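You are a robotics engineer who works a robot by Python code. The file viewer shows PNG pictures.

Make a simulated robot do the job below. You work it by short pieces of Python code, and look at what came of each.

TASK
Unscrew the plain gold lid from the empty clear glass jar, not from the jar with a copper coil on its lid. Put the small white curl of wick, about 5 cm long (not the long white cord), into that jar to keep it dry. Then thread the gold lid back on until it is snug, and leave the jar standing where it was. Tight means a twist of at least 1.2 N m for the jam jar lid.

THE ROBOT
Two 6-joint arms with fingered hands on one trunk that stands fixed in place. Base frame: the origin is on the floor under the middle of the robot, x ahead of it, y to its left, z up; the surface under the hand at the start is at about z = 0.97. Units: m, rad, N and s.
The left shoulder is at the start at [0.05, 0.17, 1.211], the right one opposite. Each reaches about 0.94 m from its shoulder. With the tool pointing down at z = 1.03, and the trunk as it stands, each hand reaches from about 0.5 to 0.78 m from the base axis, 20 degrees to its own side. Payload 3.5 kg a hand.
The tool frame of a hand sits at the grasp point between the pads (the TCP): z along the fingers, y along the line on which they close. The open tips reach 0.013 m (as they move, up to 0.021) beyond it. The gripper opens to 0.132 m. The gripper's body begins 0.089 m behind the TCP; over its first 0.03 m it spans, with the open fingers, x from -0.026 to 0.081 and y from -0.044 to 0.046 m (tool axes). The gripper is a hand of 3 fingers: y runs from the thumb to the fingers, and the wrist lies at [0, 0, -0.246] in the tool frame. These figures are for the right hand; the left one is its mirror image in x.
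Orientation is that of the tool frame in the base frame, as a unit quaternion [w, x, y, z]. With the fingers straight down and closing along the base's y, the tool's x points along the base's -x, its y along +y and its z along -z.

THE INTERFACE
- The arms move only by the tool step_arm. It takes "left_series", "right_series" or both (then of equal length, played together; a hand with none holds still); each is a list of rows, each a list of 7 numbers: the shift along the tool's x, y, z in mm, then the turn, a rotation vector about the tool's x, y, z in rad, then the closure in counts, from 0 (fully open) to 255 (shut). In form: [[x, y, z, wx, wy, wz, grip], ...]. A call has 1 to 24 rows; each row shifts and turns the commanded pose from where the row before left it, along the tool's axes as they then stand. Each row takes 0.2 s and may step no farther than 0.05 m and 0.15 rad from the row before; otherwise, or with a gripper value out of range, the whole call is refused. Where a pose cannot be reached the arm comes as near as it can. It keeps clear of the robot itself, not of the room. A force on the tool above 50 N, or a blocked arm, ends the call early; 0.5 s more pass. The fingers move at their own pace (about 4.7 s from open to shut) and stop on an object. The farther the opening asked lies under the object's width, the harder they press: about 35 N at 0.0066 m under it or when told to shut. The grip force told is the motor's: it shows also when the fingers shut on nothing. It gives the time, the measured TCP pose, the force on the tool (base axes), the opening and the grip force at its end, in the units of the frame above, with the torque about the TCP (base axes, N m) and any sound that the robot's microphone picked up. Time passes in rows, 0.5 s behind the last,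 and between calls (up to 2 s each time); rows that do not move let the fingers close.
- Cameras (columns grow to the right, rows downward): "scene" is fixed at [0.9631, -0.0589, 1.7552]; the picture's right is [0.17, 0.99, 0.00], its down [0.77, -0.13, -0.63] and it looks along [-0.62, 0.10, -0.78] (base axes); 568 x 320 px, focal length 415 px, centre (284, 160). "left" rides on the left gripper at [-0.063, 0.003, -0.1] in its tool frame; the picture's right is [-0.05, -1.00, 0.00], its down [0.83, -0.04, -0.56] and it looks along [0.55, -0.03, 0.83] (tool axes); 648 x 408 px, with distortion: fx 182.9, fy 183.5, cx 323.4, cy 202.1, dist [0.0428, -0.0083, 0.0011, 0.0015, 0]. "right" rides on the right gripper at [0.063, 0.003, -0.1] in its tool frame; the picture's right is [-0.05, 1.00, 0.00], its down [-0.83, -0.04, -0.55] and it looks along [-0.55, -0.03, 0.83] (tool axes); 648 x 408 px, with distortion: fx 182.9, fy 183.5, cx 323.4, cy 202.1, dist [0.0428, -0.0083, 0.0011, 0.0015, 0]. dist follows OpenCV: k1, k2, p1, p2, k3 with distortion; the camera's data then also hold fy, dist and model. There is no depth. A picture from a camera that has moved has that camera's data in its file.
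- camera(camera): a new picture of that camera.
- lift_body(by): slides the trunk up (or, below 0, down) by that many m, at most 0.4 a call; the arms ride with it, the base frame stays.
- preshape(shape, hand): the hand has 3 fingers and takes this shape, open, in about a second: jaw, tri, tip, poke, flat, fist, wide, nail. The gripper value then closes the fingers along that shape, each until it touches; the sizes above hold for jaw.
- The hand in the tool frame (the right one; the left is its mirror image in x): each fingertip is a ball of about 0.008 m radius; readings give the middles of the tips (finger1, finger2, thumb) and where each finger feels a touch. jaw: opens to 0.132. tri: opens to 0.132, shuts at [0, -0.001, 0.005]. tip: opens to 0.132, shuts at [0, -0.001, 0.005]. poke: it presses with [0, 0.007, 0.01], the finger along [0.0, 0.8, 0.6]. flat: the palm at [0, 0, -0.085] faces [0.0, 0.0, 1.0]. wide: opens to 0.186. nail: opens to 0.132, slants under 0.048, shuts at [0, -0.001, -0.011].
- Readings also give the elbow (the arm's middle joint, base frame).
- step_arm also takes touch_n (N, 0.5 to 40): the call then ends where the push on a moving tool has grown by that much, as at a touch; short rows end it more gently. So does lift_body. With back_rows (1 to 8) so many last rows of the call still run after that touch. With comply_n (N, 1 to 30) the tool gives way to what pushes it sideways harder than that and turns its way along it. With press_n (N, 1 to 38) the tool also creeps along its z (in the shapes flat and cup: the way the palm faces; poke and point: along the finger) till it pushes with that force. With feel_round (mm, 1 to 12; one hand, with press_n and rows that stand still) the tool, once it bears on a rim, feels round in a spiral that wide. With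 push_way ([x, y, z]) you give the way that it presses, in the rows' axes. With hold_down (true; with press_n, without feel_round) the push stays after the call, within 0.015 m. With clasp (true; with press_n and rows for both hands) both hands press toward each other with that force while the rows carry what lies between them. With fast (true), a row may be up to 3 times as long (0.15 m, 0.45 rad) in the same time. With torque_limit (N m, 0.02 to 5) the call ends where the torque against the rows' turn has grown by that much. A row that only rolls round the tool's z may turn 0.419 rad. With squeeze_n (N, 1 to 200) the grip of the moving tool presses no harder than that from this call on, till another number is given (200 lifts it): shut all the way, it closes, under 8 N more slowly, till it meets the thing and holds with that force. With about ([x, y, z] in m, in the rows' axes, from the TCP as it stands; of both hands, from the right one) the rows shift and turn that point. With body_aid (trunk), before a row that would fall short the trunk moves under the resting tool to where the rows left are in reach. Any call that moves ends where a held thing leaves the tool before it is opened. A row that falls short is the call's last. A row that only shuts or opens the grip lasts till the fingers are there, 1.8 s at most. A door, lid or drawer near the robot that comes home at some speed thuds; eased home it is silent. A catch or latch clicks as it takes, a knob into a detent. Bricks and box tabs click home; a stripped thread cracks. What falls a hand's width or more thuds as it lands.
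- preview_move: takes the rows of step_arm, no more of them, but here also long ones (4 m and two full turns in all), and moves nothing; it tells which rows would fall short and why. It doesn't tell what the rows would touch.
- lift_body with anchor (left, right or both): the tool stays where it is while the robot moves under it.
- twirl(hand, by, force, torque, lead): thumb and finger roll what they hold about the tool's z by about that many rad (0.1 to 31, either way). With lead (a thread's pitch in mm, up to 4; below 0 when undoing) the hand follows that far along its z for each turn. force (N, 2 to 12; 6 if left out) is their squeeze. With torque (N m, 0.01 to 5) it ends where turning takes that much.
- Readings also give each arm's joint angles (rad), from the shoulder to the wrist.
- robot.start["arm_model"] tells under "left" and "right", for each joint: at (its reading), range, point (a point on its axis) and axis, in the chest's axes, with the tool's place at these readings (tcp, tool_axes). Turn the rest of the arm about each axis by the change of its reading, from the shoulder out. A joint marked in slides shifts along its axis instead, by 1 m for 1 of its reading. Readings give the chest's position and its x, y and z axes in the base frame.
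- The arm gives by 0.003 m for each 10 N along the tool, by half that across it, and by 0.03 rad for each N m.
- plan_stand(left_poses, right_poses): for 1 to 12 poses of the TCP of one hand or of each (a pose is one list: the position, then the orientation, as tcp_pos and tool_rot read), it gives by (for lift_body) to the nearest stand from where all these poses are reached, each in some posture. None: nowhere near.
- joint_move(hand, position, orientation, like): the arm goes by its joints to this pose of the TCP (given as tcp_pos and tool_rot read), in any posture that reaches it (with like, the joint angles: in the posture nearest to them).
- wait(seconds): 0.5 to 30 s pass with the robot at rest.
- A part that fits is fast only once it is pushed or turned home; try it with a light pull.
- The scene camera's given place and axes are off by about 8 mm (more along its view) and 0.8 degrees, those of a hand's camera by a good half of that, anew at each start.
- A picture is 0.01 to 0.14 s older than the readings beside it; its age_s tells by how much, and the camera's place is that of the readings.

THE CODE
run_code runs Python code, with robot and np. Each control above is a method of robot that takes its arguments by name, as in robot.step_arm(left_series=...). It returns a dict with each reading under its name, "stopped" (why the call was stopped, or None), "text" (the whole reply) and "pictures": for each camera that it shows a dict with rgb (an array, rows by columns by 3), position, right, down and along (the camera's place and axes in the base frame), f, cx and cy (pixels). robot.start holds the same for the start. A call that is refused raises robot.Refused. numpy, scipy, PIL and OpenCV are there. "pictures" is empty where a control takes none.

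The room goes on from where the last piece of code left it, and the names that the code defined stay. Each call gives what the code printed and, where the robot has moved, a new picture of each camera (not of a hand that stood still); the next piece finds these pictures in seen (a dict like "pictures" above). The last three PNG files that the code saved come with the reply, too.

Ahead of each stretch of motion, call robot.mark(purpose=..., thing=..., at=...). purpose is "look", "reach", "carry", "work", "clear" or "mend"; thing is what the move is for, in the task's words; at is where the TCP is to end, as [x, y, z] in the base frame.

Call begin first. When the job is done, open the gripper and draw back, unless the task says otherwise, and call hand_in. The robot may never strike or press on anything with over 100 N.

Request:
begin()

```text
The code runs in /workdir/runs/start0.
time: 0.0
left_tcp_pos: [0.6164, 0.266, 1.2331]
left_tool_rot: [0.0, 0.0, 1.0, 0.0]
left_contact_force: [0.5, 0.5, 0.1]
left_wrist_torque: [0.01, -0.01, -0.04]
left_gripper_width: 0.1319
left_gripper_force: 0.1
left_shape: jaw
left_fingertips: [[-0.0119, 0.0742, 0.0055], [0.0117, 0.0747, 0.0046], [0.0004, -0.0747, 0.0039]]
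left_joint angles: [0.168, 2.011, 0.0, 0.213, 0.0, -2.011, 1.403]
left_elbow: [0.5278, 0.2505, 1.4418]
right_tcp_pos: [0.6247, -0.2441, 1.2333]
right_tool_rot: [0.0, 0.0, 1.0, 0.0]
right_contact_force: [0.4, -0.3, -0.3]
right_wrist_torque: [-0.01, 0.0, -0.03]
right_gripper_width: 0.1322
right_gripper_force: 0.1
right_shape: jaw
right_fingertips: [[0.0116, 0.0738, 0.0053], [-0.0121, 0.0734, 0.0057], [-0.0001, -0.075, 0.0038]]
right_joint angles: [0.129, 2.007, 0.0, 0.218, 0.0, -2.007, -1.7]
right_elbow: [0.5355, -0.2313, 1.4387]
trunk travel left (down, up): [-0.696, 0.014]
chest position: [0.0025, 0.0003, 1.2099]
chest axes: [[1.0, 0.0, -0.0011], [0.0, 1.0, 0.0], [0.0011, 0.0, 1.0]]
at 0 s; pictures: scene, right, left
```

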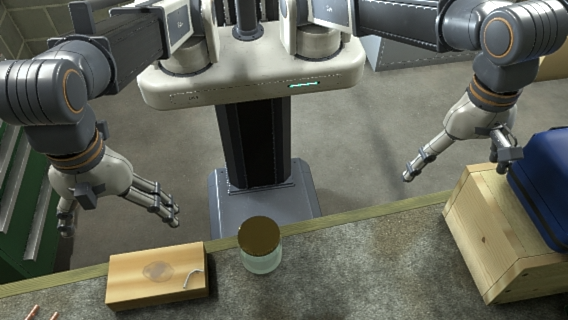

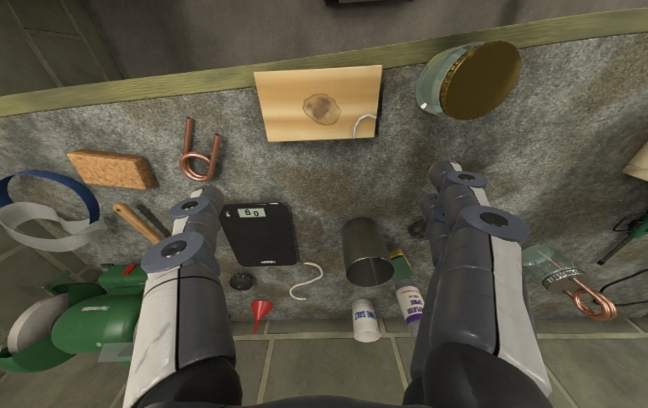

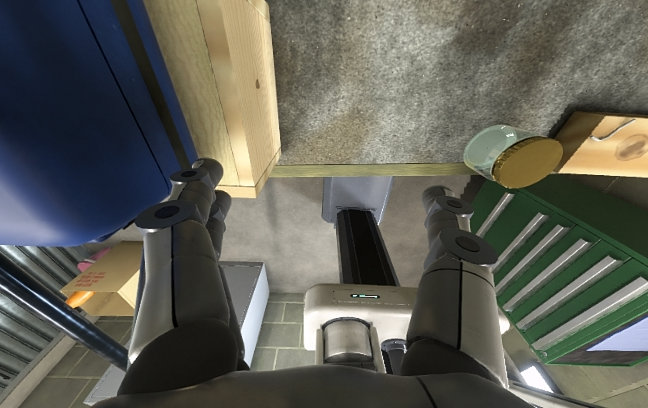

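```python
import numpy as np, cv2, json
from PIL import Image
S=robot.start
print(S.keys())
for k,v in S['pictures'].items():
    print(k,{a:(b if a!='rgb' else b.shape) for a,b in v.items()})
print(S['arm_model'])
print(S['text'])
def up(p,name,box=None,s=3):
    im=Image.fromarray(p['rgb'])
    if box: im=im.crop(box)
    im=im.resize((im.width*s,im.height*s),Image.BICUBIC); im.save(name)
up(S['pictures']['scene'],'a.png',s=3)
up(S['pictures']['right'],'b.png',s=3)
up(S['pictures']['left'],'c.png',s=3)
```

```text
dict_keys(['stopped', 'text', 'time', 'left_tcp_pos', 'left_tool_rot', 'left_contact_force', 'left_wrist_torque', 'left_gripper_width', 'left_gripper_force', 'left_shape', 'left_fingertips', 'left_joint angles', 'left_elbow', 'right_tcp_pos', 'right_tool_rot', 'right_contact_force', 'right_wrist_torque', 'right_gripper_width', 'right_gripper_force', 'right_shape', 'right_fingertips', 'right_joint angles', 'right_elbow', 'trunk travel left (down, up)', 'chest position', 'chest axes', 'pictures', 'arm_model'])
scene {'position': array([ 0.9631, -0.0589,  1.7552]), 'right': array([0.1655, 0.9862, 0.    ]), 'down': array([ 0.7663, -0.1286, -0.6295]), 'along': array([-0.6208,  0.1042, -0.777 ]), 'f': 415.4, 'cx': 284.0, 'cy': 160.0, 'age_s': 0.053, 'rgb': (320, 568, 3)}
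right {'position': array([ 0.5625, -0.2409,  1.3331]), 'right': array([5.150e-02, 9.987e-01, 2.000e-04]), 'down': array([ 0.8313, -0.0429,  0.5543]), 'along': array([ 0.5536, -0.0284, -0.8324]), 'f': 182.9, 'cx': 323.4, 'cy': 202.1, 'fy': 183.5, 'dist': array([ 0.0428, -0.0083,  0.0011,  0.0015,  0.    ]), 'model': 'radial', 'age_s': 0.05, 'rgb': (408, 648, 3)}
left {'position': array([0.678 , 0.2707, 1.3337]), 'right': array([ 5.080e-02, -9.988e-01,  5.000e-04]), 'down': array([-0.8297, -0.042 ,  0.5566]), 'along': array([-0.5559, -0.0287, -0.8308]), 'f': 182.9, 'cx': 323.4, 'cy': 202.1, 'fy': 183.5, 'dist': array([ 0.0428, -0.0083,  0.0011,  0.0015,  0.    ]), 'model': 'radial', 'age_s': 0.046, 'rgb': (408, 648, 3)}
{'left': {'at': [0.16755, 2.01062, 0.0, 0.21293, 0.0, -2.0101, 1.40307], 'range': [[-1.8675, 1.8675], [0.66323, 2.40855], [0.0, 0.0], [0.0, 0.27925], [-2.86234, 2.86234], [-2.00713, 2.00713], [-3.00197, 3.00197]], 'point': [[0.0488, 0.17, -0.1292], [0.0487, 0.17, 0.0008], [0.3162, 0.2152, 0.1289], [0.5238, 0.2504, 0.2282], [0.5238, 0.2504, 0.2282], [0.613, 0.2655, 0.2709], [0.6131, 0.2655, 0.2059]], 'axis': [[-0.0011, 0.0, 1.0], [0.1668, -0.986, 0.0002], [0.0, 0.0, 0.0], [0.8917, 0.1509, 0.4268], [-0.8917, -0.1509, -0.4268], [0.1668, -0.986, 0.0001], [-0.0017, -0.0002, 1.0]], 'slides': [False, False, False, True, False, False, False], 'tcp': [0.6134, 0.2655, 0.0246], 'tool_axes': [[-1.0, 0.0001, -0.0017], [0.0001, 1.0, 0.0002], [0.0017, 0.0002, -1.0]]}, 'right': {'at': [0.12933, 2.00765, 0.0, 0.21782, -0.00035, -2.00695, -1.70065], 'range': [[-1.8675, 1.8675], [0.66323, 2.40855], [0.0, 0.0], [0.0, 0.27925], [-2.86234, 2.86234], [-2.00713, 2.00713], [-3.00197, 3.00197]], 'point': [[0.0488, -0.17, -0.1292], [0.0487, -0.17, 0.0008], [0.3181, -0.2051, 0.128], [0.5317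, -0.2329, 0.2288], [0.5317, -0.2329, 0.2288], [0.6215, -0.2446, 0.2712], [0.6216, -0.2446, 0.2062]], 'axis': [[0.0011, 0.0, -1.0], [-0.129, -0.9916, -0.0002], [0.0, 0.0, 0.0], [0.8981, -0.1169, 0.424], [0.8981, -0.1169, 0.424], [-0.1292, -0.9916, 0.0001], [0.0017, -0.0003, -1.0]], 'slides': [False, False, False, True, False, False, False], 'tcp': [0.6219, -0.2447, 0.0249], 'tool_axes': [[-1.0, -0.0004, -0.0017], [-0.0004, 1.0, -0.0003], [0.0017, -0.0003, -1.0]]}}
time: 0.0
left_tcp_pos: [0.6164, 0.266, 1.2331]
left_tool_rot: [0.0, 0.0, 1.0, 0.0]
left_contact_force: [0.5, 0.5, 0.1]
left_wrist_torque: [0.01, -0.01, -0.04]
left_gripper_width: 0.1319
left_gripper_force: 0.1
left_shape: jaw
left_fingertips: [[-0.0119, 0.0742, 0.0055], [0.0117, 0.0747, 0.0046], [0.0004, -0.0747, 0.0039]]
left_joint angles: [0.168, 2.011, 0.0, 0.213, 0.0, -2.011, 1.403]
left_elbow: [0.5278, 0.2505, 1.4418]
right_tcp_pos: [0.6247, -0.2441, 1.2333]
right_tool_rot: [0.0, 0.0, 1.0, 0.0]
right_contact_force: [0.4, -0.3, -0.3]
right_wrist_torque: [-0.01, 0.0, -0.03]
right_gripper_width: 0.1322
right_gripper_force: 0.1
right_shape: jaw
right_fingertips: [[0.0116, 0.0738, 0.0053], [-0.0121, 0.0734, 0.0057], [-0.0001, -0.075, 0.0038]]
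right_joint angles: [0.129, 2.007, 0.0, 0.218, 0.0, -2.007, -1.7]
right_elbow: [0.5355, -0.2313, 1.4387]
trunk travel left (down, up): [-0.696, 0.014]
chest position: [0.0025, 0.0003, 1.2099]
chest axes: [[1.0, 0.0, -0.0011], [0.0, 1.0, 0.0], [0.0011, 0.0, 1.0]]
at 0 s; pictures: a.png, b.png, c.png
```

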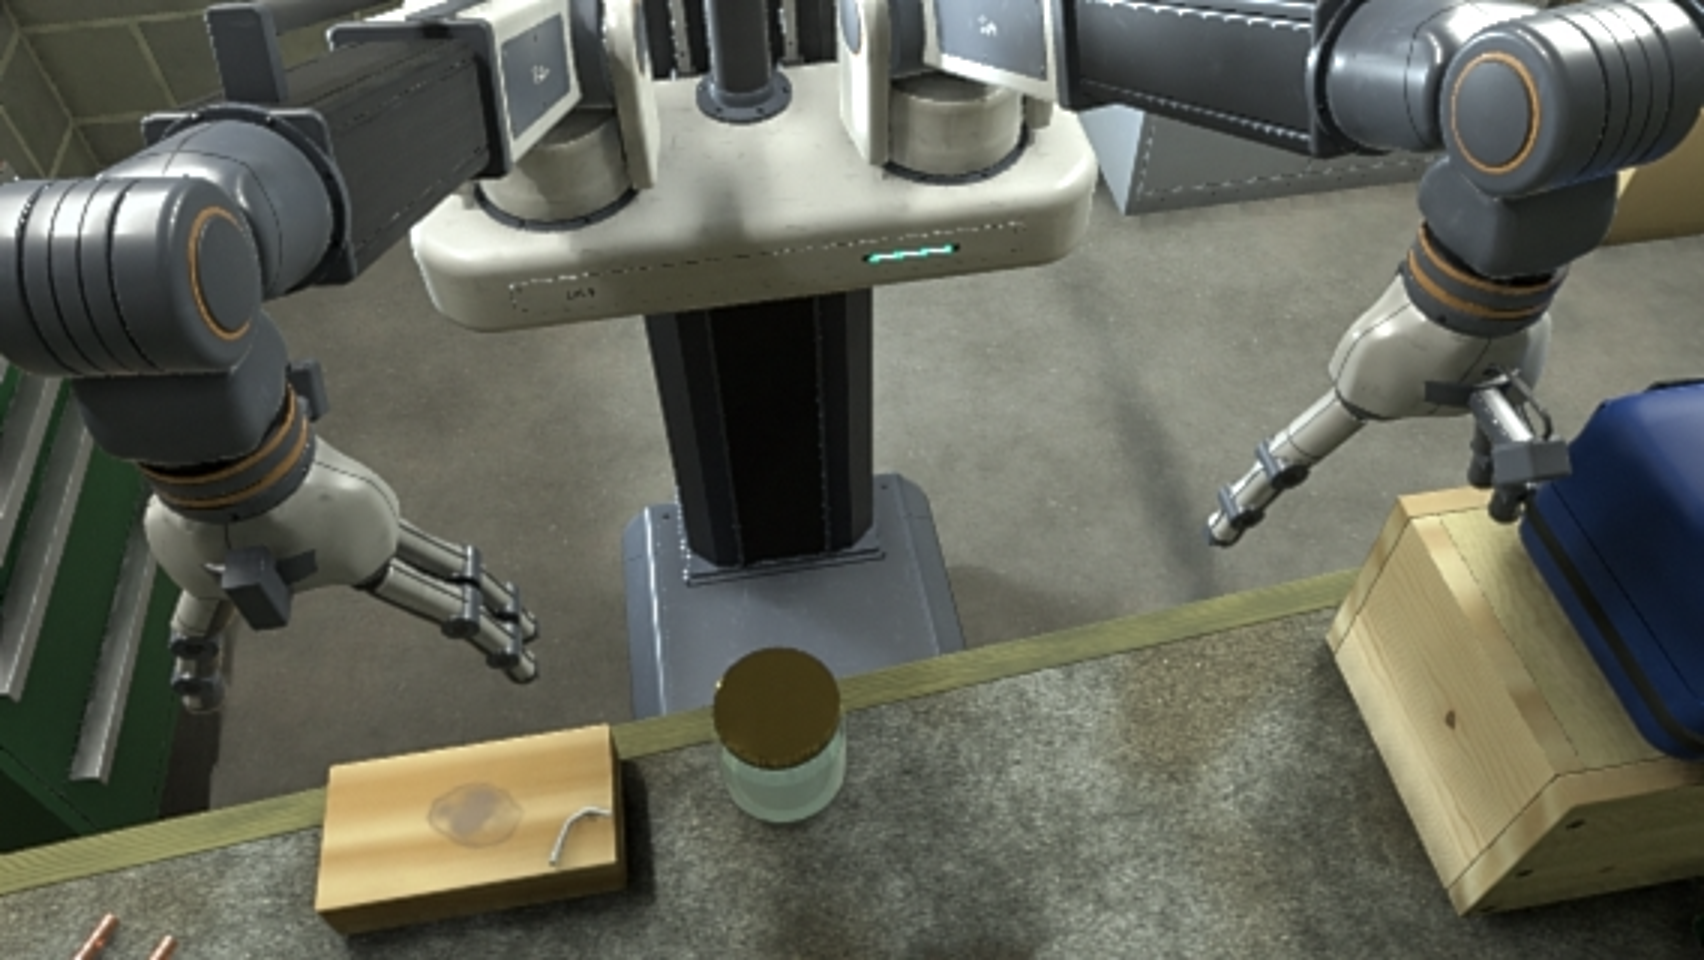

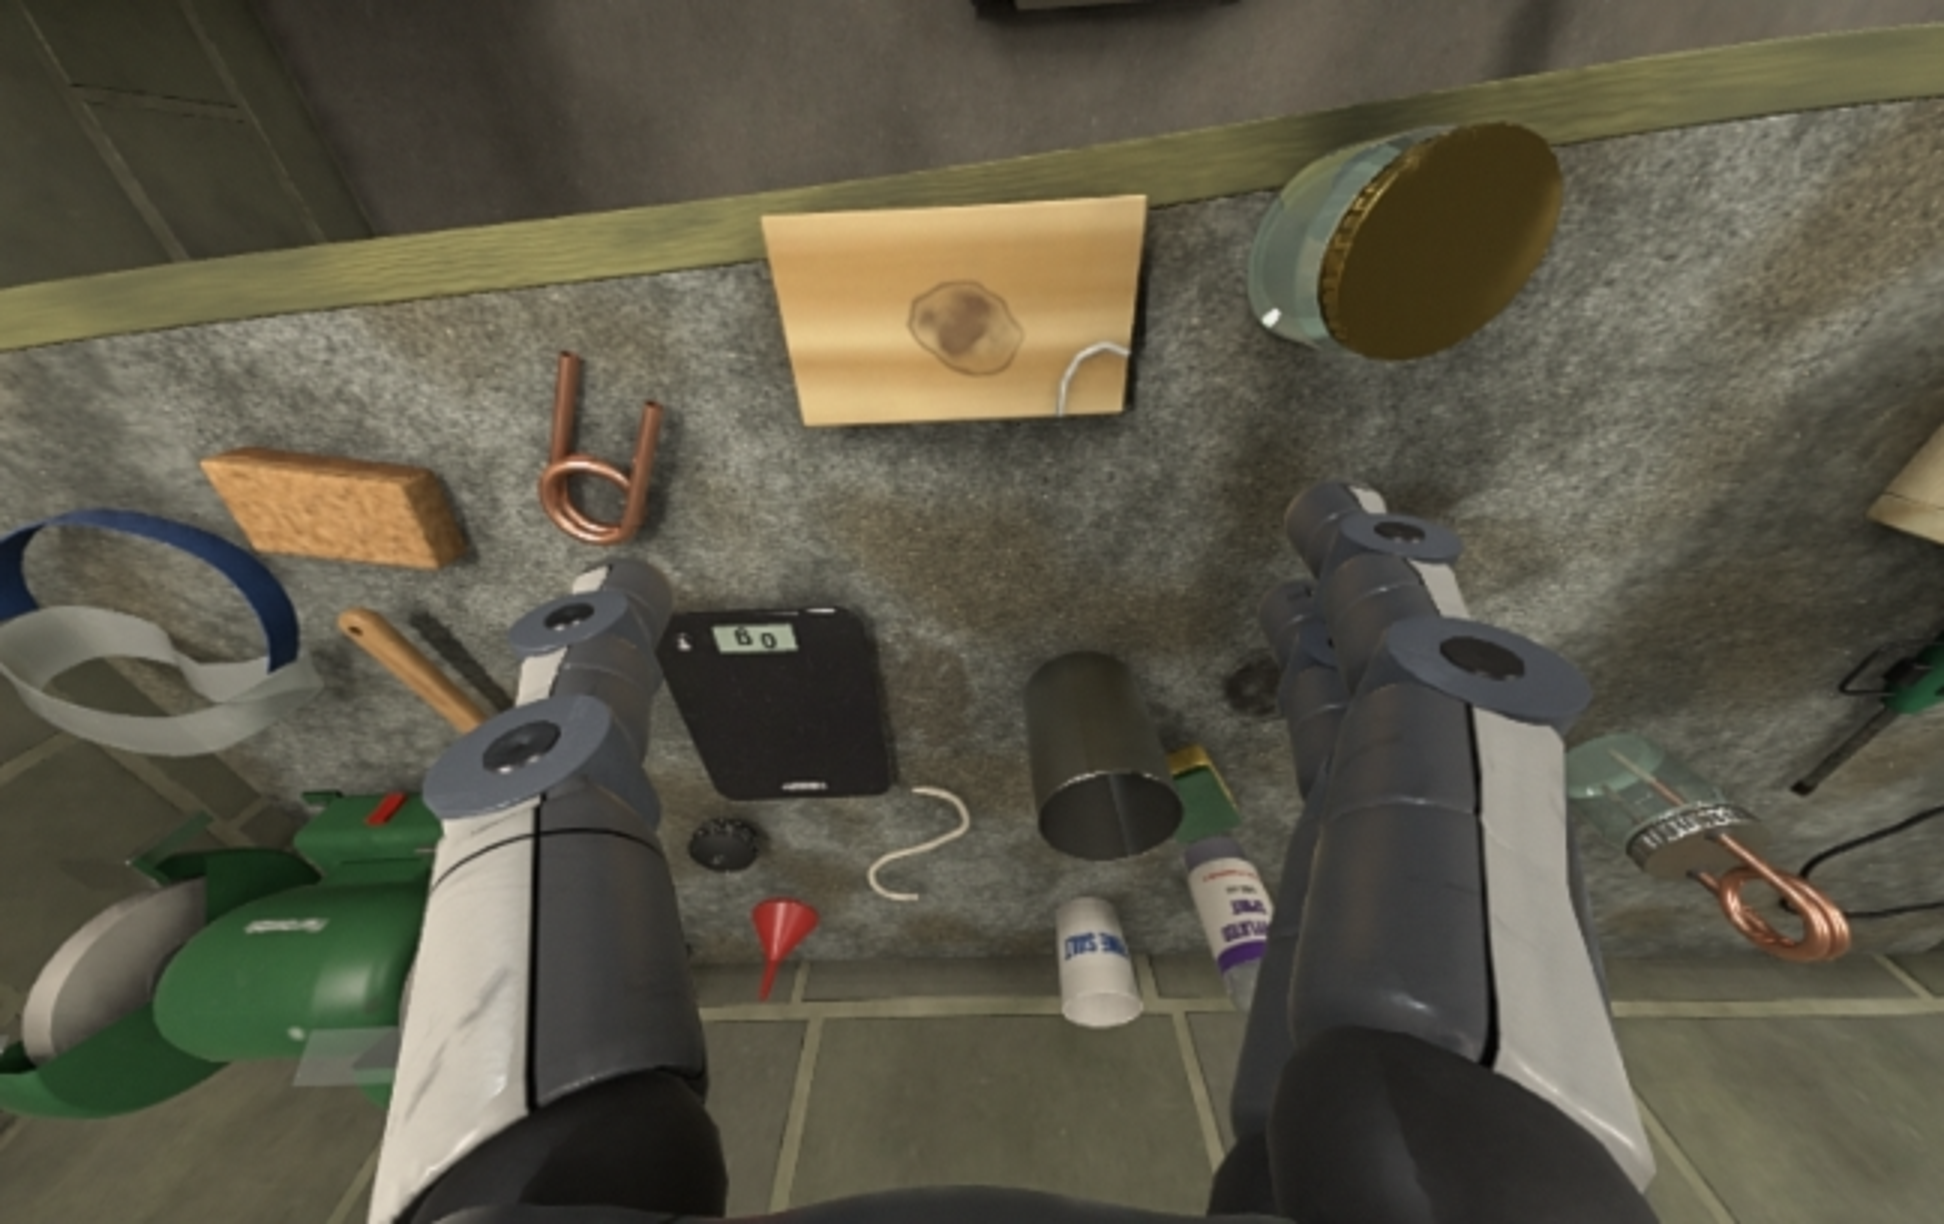

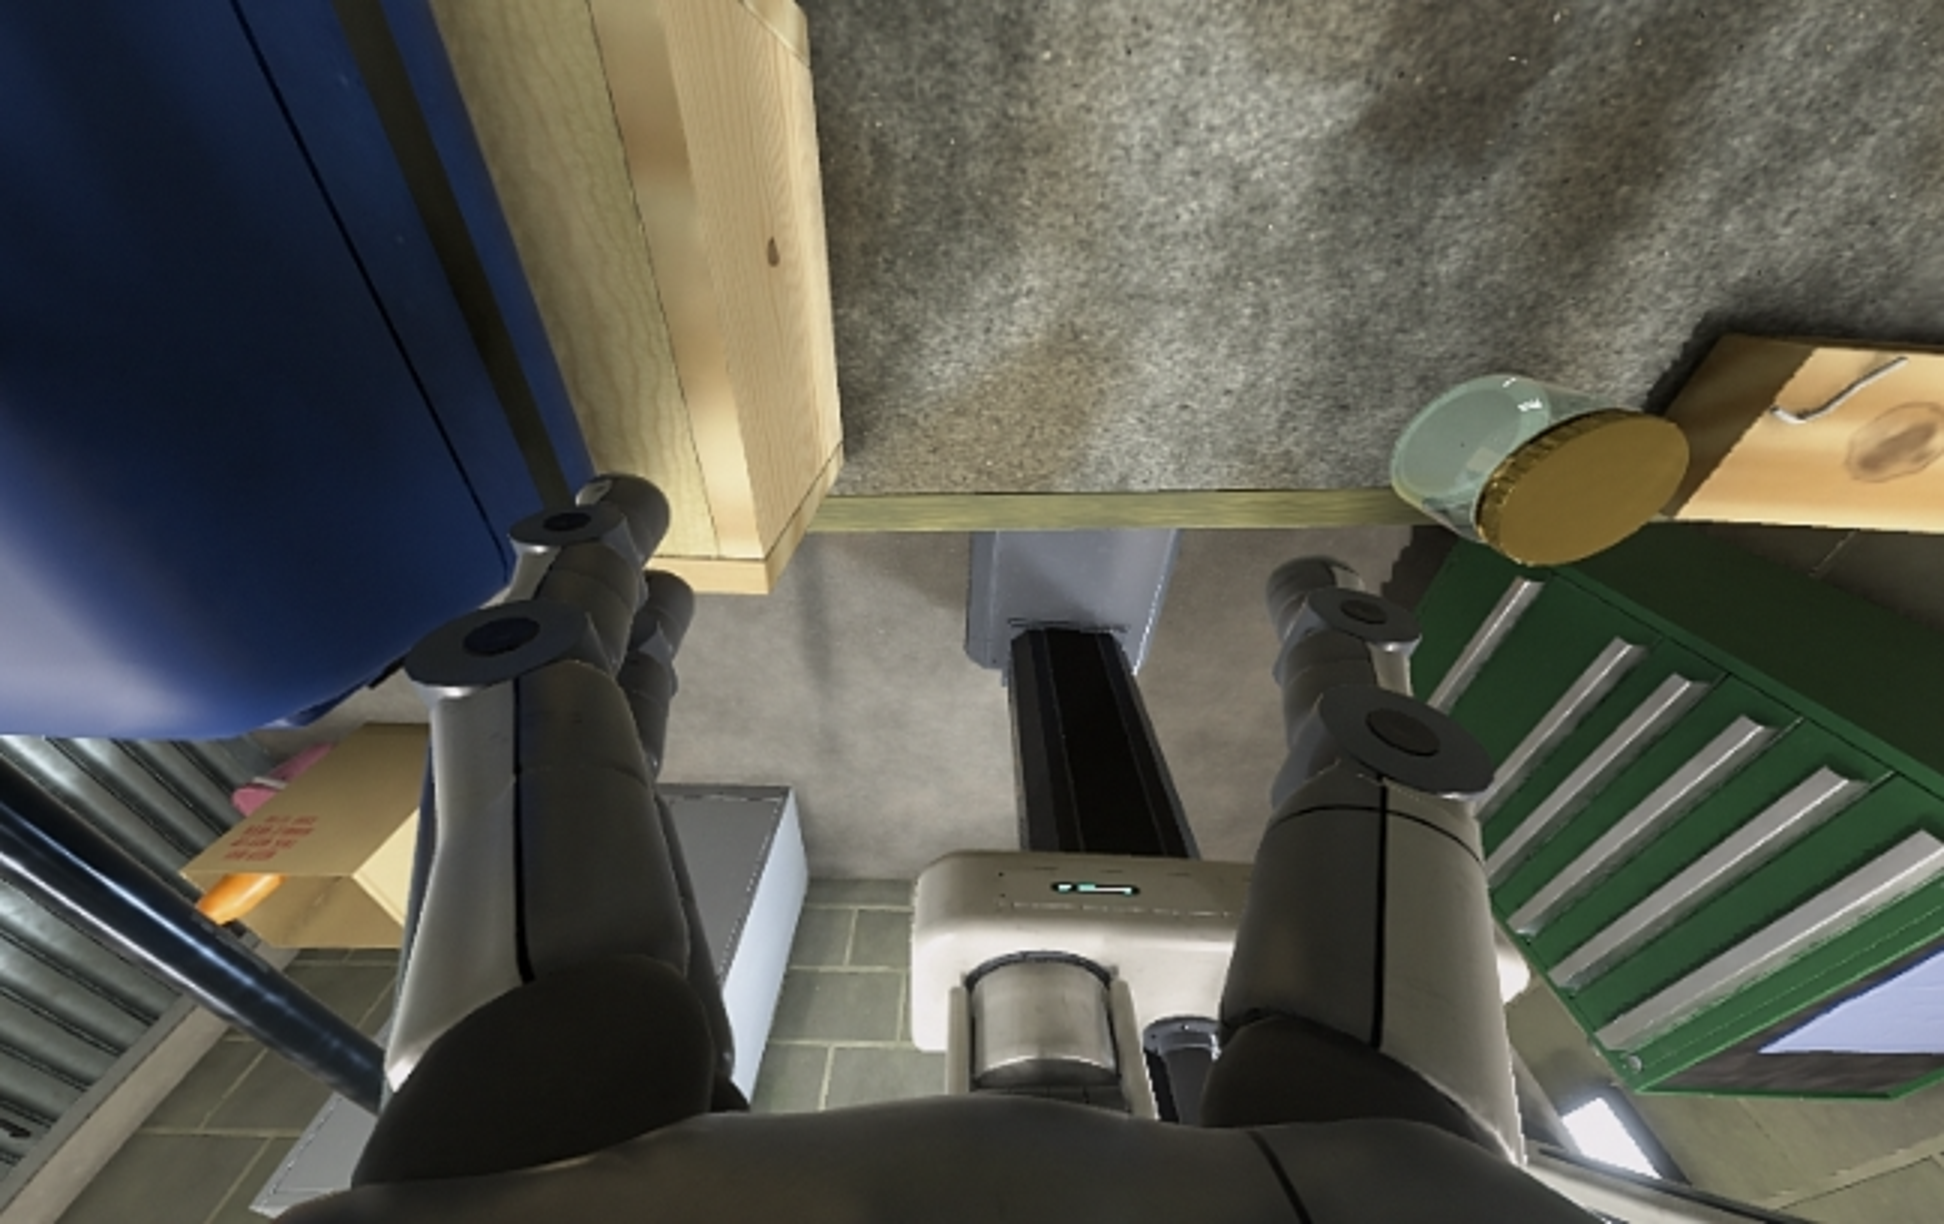

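```python
from scipy.spatial.transform import Rotation as Rot
from scipy.optimize import least_squares
def ray(p,u,v):
    if 'dist' in p and p.get('dist') is not None:
        K=np.array([[p['f'],0,p['cx']],[0,p['fy'],p['cy']],[0,0,1.]])
        x,y=cv2.undistortPointsIter(np.array([[[u,v]]],float),K,np.array(p['dist']),None,None,(3,100,1e-9))[0,0]
    else:
        x,y=(u-p['cx'])/p['f'],(v-p['cy'])/p['f']
    d=x*np.array(p['right'])+y*np.array(p['down'])+np.array(p['along'])
    return np.array(p['position']),d/np.linalg.norm(d)
def proj(p,X):
    X=np.atleast_2d(X)-np.array(p['position'])
    c=np.stack([X@p['right'],X@p['down'],X@p['along']],1)
    x,y=c[:,0]/c[:,2],c[:,1]/c[:,2]
    if p.get('dist') is not None:
        k1,k2,p1,p2,k3=p['dist'];r2=x*x+y*y;f=1+k1*r2+k2*r2*r2+k3*r2**3
        x,y=x*f+2*p1*x*y+p2*(r2+2*x*x),y*f+p1*(r2+2*y*y)+2*p2*x*y
        return np.stack([p['f']*x+p['cx'],p['fy']*y+p['cy']],1)
    return np.stack([p['f']*x+p['cx'],p['f']*y+p['cy']],1)
def onz(p,u,v,z):
    o,d=ray(p,u,v);return o+d*(z-o[2])/d[2]
def tri(obs):
    A=np.zeros((3,3));b=np.zeros(3);rs=[ray(*o) for o in obs]
    for o,d in rs:
        M=np.eye(3)-np.outer(d,d);A+=M;b+=M@o
    X=np.linalg.solve(A,b)
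    return X,[round(float(np.linalg.norm(np.cross(X-o,d))),4) for o,d in rs]
from PIL import ImageDraw
def crop(p,name,box,s=8,pts=None,grid=10):
    im=Image.fromarray(p['rgb']).crop(box); im=im.resize((im.width*s,im.height*s),Image.BICUBIC)
    d=ImageDraw.Draw(im)
    if grid:
        for u in range((box[0]//grid+1)*grid,box[2],grid):
            x=(u-box[0]+.5)*s; d.line([x,0,x,8],fill='red'); d.text((x+2,8),str(u),fill='yellow')
        for v in range((box[1]//grid+1)*grid,box[3],grid):
            y=(v-box[1]+.5)*s; d.line([0,y,8,y],fill='red'); d.text((10,y-5),str(v),fill='yellow')
    if pts is not None:
        for u,v in pts:
            x=(u-box[0]+.5)*s;y=(v-box[1]+.5)*s; d.ellipse([x-1.5,y-1.5,x+1.5,y+1.5],fill='red')
    im.save(name)
P0=S['pictures']
crop(P0['scene'],'a.png',(160,200,300,320),8)
crop(P0['right'],'b.png',(335,25,535,155),7)
crop(P0['left'],'c.png',(450,95,648,205),7)
```

```text
at 0 s; pictures: a.png, b.png, c.png
```

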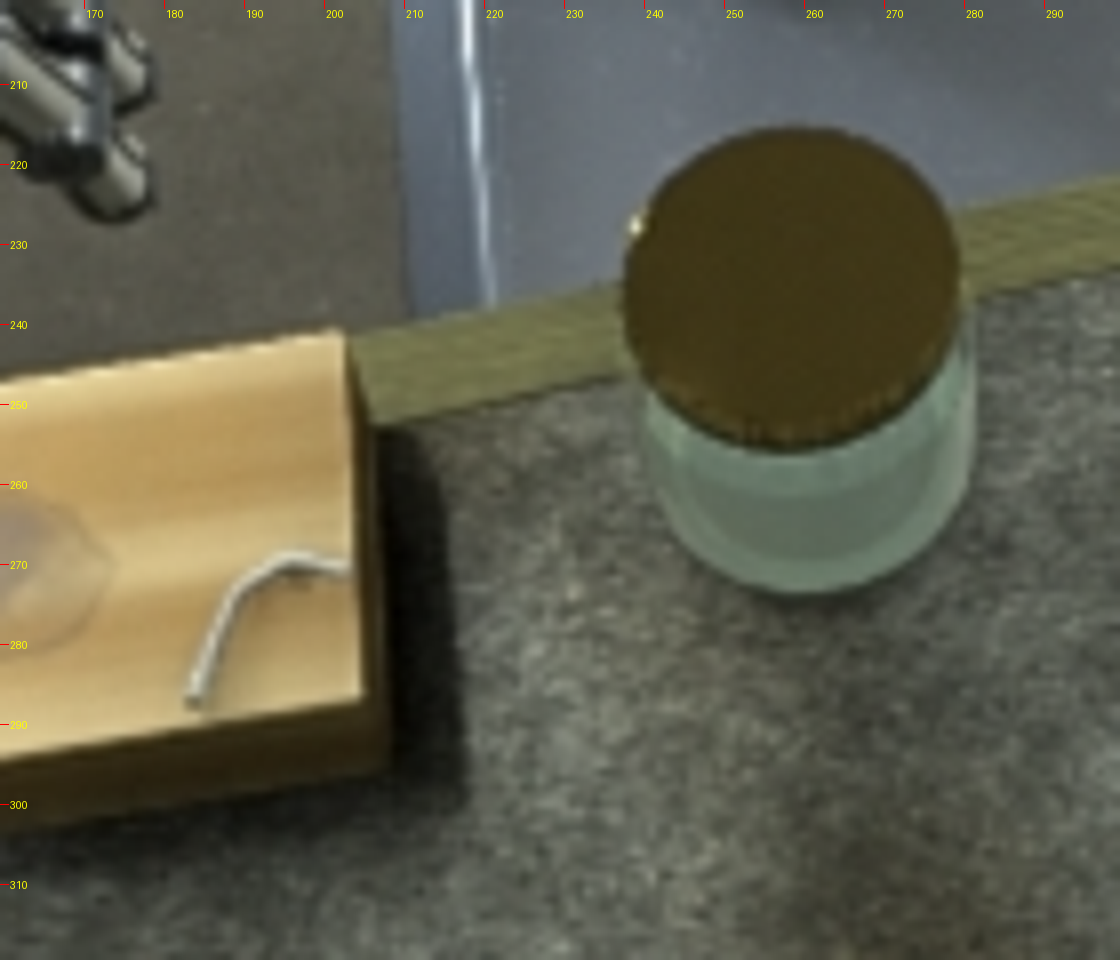

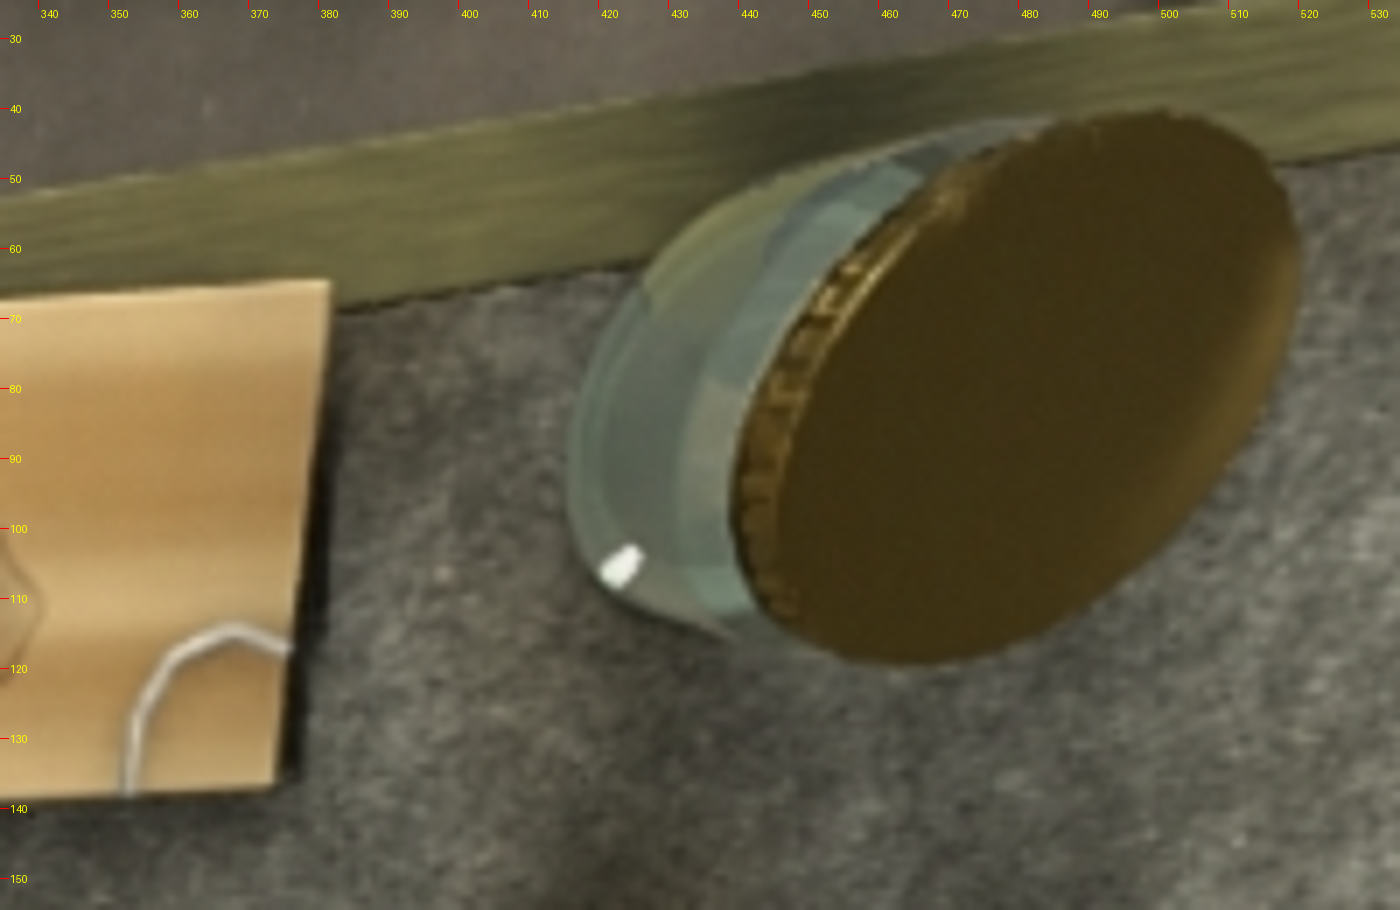

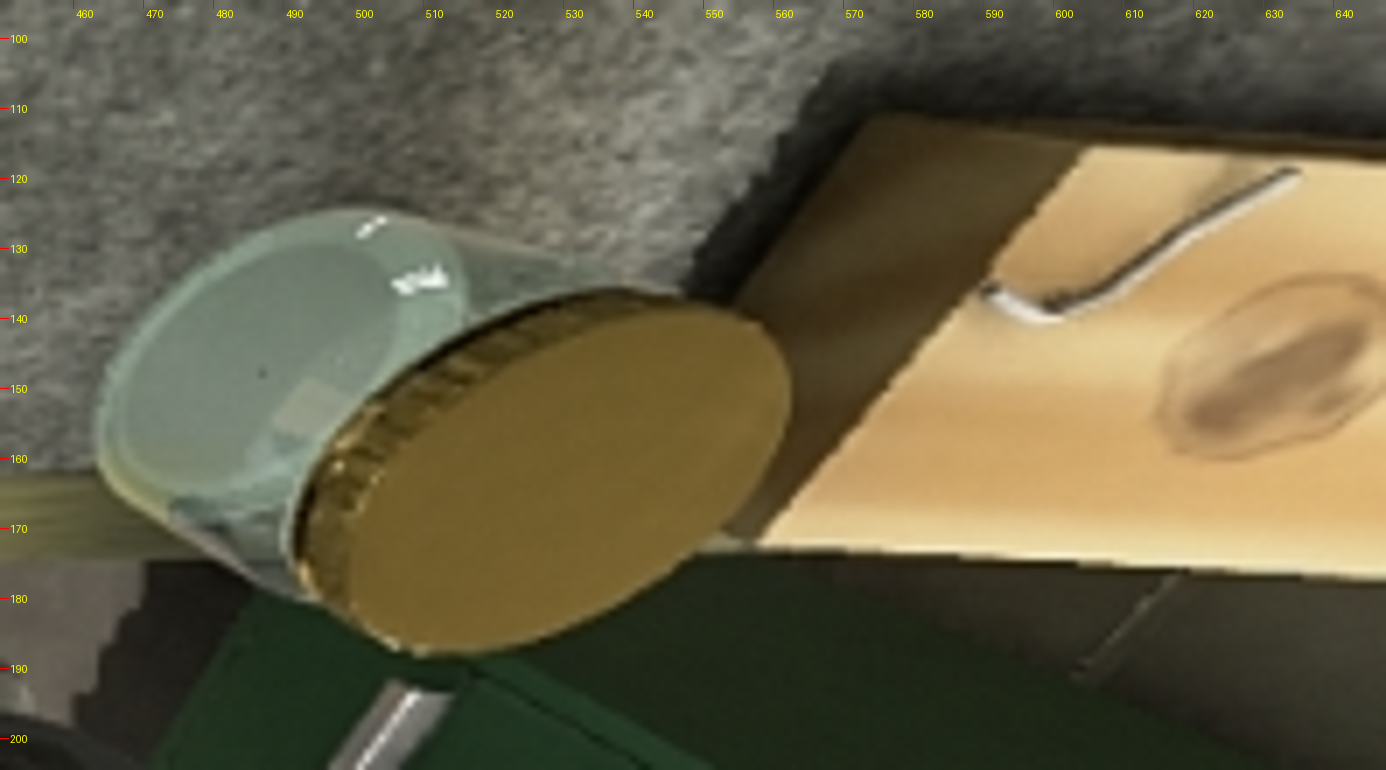

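```python
def cp(box,s): return lambda x,y:(box[0]+x/s-.5,box[1]+y/s-.5)
cs=cp((160,200),8);cr=cp((335,25),7);cl=cp((450,95),7);c3=cp((0,0),3)
sc,ri,le=P0['scene'],P0['right'],P0['left']
pts={'nl':[(sc,*cs(344,330)),(ri,*cr(331,281)),(le,*cl(757,546))],
'fl':[(sc,*cs(364,695)),(ri,*cr(275,787)),(le,*cl(1087,147))],
'flb':[(sc,*cs(390,770)),(le,*cl(872,116))],
'A':[(sc,*cs(352,570)),(ri,*cr(291,651)),(le,*cl(986,291))],
'B':[(sc,*cs(193,703)),(ri,*cr(128,793)),(le,*cl(1298,175))],
'bend':[(sc,*cs(295,560)),(ri,*cr(235,630)),(le,*cl(1045,318))],
'nr':[(sc,*c3(330,767)),(ri,*c3(762,216))],
'fr':[(sc,*c3(316,910)),(ri,*c3(805,425))],
'crate_nb':[(sc,*c3(1326,638)),(le,*c3(843,463))],
'crate_nt':[(sc,*c3(1399,496)),(le,*c3(768,594))],
'crate_fb':[(sc,*c3(1463,916)),(le,*c3(806,15))],
}
for k,o in pts.items():
    X,e=tri(o);print(k,X.round(4),e)
lidtop={'scene':[cs(*a) for a in [(623,270),(650,195),(710,145),(795,124),(880,143),(938,195),(961,265)]],
'right':[cr(*a) for a in [(1160,110),(1240,135),(1285,190),(1301,260),(1283,365),(1225,480),(1130,580),(1020,645),(915,666),(830,645),(777,520),(800,400),(860,300)]],
'left':[cl(*a) for a in [(690,306),(765,332),(792,395),(765,470),(700,545),(620,602),(530,642),(450,657),(375,635),(346,570),(380,485),(480,385),(590,325)]]}
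def fitcirc(obs,x0,PP):
    def f(x):
        r=[]
        for k,l in obs.items():
            for u,v in l:
                X=onz(PP[k],u,v,x[2]); r.append(np.hypot(*(X[:2]-x[:2]))-x[3])
        return np.array(r)
    s=least_squares(f,x0);return s.x,np.abs(s.fun).mean()
print(fitcirc(lidtop,[.55,-.05,1.06,.038],P0))
for ks in [('right','left'),('scene','left'),('scene','right')]:
    print(ks,fitcirc({k:lidtop[k] for k in ks},[.55,-.05,1.06,.038],P0))
base={'scene':[cs(*a) for a in [(655,490),(700,555),(805,595),(900,568),(960,500)]],
'right':[cr(*a) for a in [(690,228),(625,305),(580,390),(566,480),(585,565)]],
'left':[cl(*a) for a in [(100,460),(98,400),(145,320),(230,245),(340,208)]]}
print(fitcirc(base,[.55,-.05,.97,.038],P0))
lidbot={'scene':[cs(*a) for a in [(645,385),(700,432),(790,454),(880,430),(935,380)]],
'right':[cr(*a) for a in [(920,185),(850,250),(780,340),(738,425),(729,510),(750,600)]],
'left':[cl(*a) for a in [(293,545),(315,460),(400,368),(500,312),(610,287)]]}
print(fitcirc(lidbot,[.55,-.05,1.05,.038],P0))
```

```text
nl [ 0.5512 -0.1569  1.0167] [0.0046, 0.004, 0.001]
fl [ 0.6455 -0.1567  1.0168] [0.0049, 0.0046, 0.0005]
flb [ 0.6465 -0.1519  0.9794] [0.0003, 0.0003]
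A [ 0.6157 -0.1574  1.0192] [0.0045, 0.0042, 0.0005]
B [ 0.6435 -0.1935  1.0254] [0.0041, 0.0037, 0.0008]
bend [ 0.6112 -0.1706  1.0218] [0.0047, 0.004, 0.0011]
nr [ 0.5503 -0.3345  1.0167] [0.0032, 0.0032]
fr [ 0.6441 -0.3351  1.0164] [0.0042, 0.0042]
crate_nb [0.5631 0.3414 1.0135] [0.0001, 0.0001]
crate_nt [0.5691 0.3353 1.1751] [0.0041, 0.0041]
crate_fb [0.7521 0.3498 0.9934] [0.0057, 0.0057]
(array([ 0.57937019, -0.04763034,  1.06102658,  0.04006201]), np.float64(0.0019061599548250202))
('right', 'left') (array([ 0.58013536, -0.04913332,  1.06057465,  0.03950456]), np.float64(0.0008509429517812906))
('scene', 'left') (array([ 0.57984875, -0.04262321,  1.06583277,  0.03930247]), np.float64(0.0010568762128312422))
('scene', 'right') (array([ 0.5792634 , -0.04570157,  1.05696391,  0.04142403]), np.float64(0.0023744794558506832))
(array([ 0.57884431, -0.04726768,  0.97658858,  0.04184481]), np.float64(0.0024026780031898647))
(array([ 0.57829845, -0.04789873,  1.04409696,  0.03888373]), np.float64(0.0020558875774867756))
at 0 s; pictures: none, as the robot has not moved
```

```python
for nm,p,l in [('sc',sc,[(850,680),(1350,570),(850,710),(1340,603)]),('le',le,[(820,531),(1400,523),(830,495),(1390,487)]),('ri',ri,[(1140,150),(1900,30),(1160,208),(1900,100)])]:
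    print(nm,[onz(p,*c3(*a),0.975).round(3) for a in l])
def q2R(q): return Rot.from_quat([q[1],q[2],q[3],q[0]]).as_matrix()
def R2q(R):
    q=Rot.from_matrix(R).as_quat();return [float(q[3]),float(q[0]),float(q[1]),float(q[2])]
def tool(r,h): return np.array(r[h+'_tcp_pos']),q2R(r[h+'_tool_rot'])
for h,box,n in [('right',(0,50,200,250),'a.png'),('left',(380,0,568,200),'b.png')]:
    p,R=tool(S,h)
    X=[p+R@np.array(t) for t in S[h+'_fingertips']]+[p+R@np.array([0,0,-z]) for z in (0,.089,.138,.181,.246)]+[P0[h]['position']]
    crop(sc,n,box,6,proj(sc,np.array(X)))
    print(proj(sc,np.array(X)).round(1))
def sideR(az,tilt):
    az,tilt=np.radians([az,tilt])
    z=np.array([np.cos(az)*np.cos(tilt),np.sin(az)*np.cos(tilt),-np.sin(tilt)])
    y=np.array([-np.sin(az),np.cos(az),0]);x=np.cross(y,z)
    return np.stack([x,y,z],1)
AM=S['arm_model']
def fk(h,q,chest=np.array(S['chest position'])):
    m=AM[h];T=np.eye(4);pts=[]
    for i in range(7):
        a=np.array(m['axis'][i]);d=q[i]-m['at'][i];M=np.eye(4);pt=np.array(m['point'][i])
        if m['slides'][i]: M[:3,3]=a*d
        elif np.linalg.norm(a)>0:
            M[:3,:3]=Rot.from_rotvec(a/np.linalg.norm(a)*d).as_matrix();M[:3,3]=pt-M[:3,:3]@pt
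        T=T@M
    return T[:3,:3]@np.array(m['tcp'])+T[:3,3]+chest,T[:3,:3]@np.array(m['tool_axes']).T
def ik(h,p,R,q0):
    def f(q):
        a,b=fk(h,q);return np.r_[a-p,.3*Rot.from_matrix(b@R.T).as_rotvec(),q[2]]
    return least_squares(f,q0).x
J=np.array([.58,-.048])
for az in (-50,-55,-60,-70):
    for t in (5,10):
        R=sideR(az,t);p=np.r_[J,1.01]
        print(az,t,ik('left',p,R,[0,1.2,0,.05,1.5,-1,0]).round(2),ik('left',p-.08*R[:,2],R,[0,1.2,0,.05,1.5,-1,0]).round(2))
print(sideR(-60,8))
```

```text
sc [array([0.519, 0.013, 0.975]), array([0.488, 0.404, 0.975]), array([0.543, 0.009, 0.975]), array([0.515, 0.385, 0.975])]
le [array([0.499, 0.37 , 0.975]), array([ 0.524, -0.036,  0.975]), array([0.526, 0.361, 0.975]), array([ 0.55 , -0.017,  0.975])]
ri [array([ 0.533, -0.156,  0.975]), array([0.511, 0.177, 0.975]), array([ 0.557, -0.143,  0.975]), array([0.537, 0.196, 0.975])]
[[170.7 212.7]
 [170.4 226.7]
 [ 64.4 233.9]
 [117.7 224.8]
 [ 95.9 189.2]
 [ 81.3 165.2]
 [ 66.4 140.9]
 [ 39.3  96.6]
 [100.9 146.7]]
[[497.1 175.3]
 [490.5 163.4]
 [404.9 181.1]
 [450.9 173.5]
 [470.6 135.3]
 [483.6 110.2]
 [496.5  85.1]
 [519.7  40.2]
 [498.2 163.5]]
-50 5 [-0.08  1.12 -0.   -0.01  1.88 -0.84 -0.53] [ 0.1   1.08  0.   -0.06  1.8  -1.   -0.53]
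-50 10 [-0.09  1.17  0.   -0.01  1.73 -0.78 -0.39] [ 0.09  1.15 -0.   -0.07  1.66 -0.94 -0.39]
-55 5 [-0.04  1.14 -0.    0.01  1.79 -0.94 -0.47] [ 0.14  1.11 -0.   -0.03  1.71 -1.11 -0.47]
-55 10 [-0.05  1.19  0.    0.    1.66 -0.89 -0.35] [ 0.13  1.18 -0.   -0.04  1.59 -1.06 -0.35]
-60 5 [-0.01  1.15  0.    0.02  1.72 -1.04 -0.43] [ 0.17  1.14  0.   -0.01  1.64 -1.21 -0.43]
-60 10 [-0.02  1.2  -0.    0.02  1.6  -1.   -0.33] [ 0.16  1.2   0.   -0.02  1.53 -1.17 -0.33]
-70 5 [ 0.03  1.19  0.    0.06  1.61 -1.24 -0.38] [ 0.21  1.19 -0.    0.04  1.54 -1.41 -0.38]
-70 10 [ 0.02  1.23 -0.    0.05  1.51 -1.21 -0.3 ] [ 0.2   1.24  0.    0.03  1.45 -1.37 -0.3 ]
[[-0.06958655  0.8660254   0.49513403]
 [ 0.12052744  0.5        -0.8575973 ]
 [-0.99026807  0.         -0.1391731 ]]
at 0 s; pictures: a.png, b.png
```

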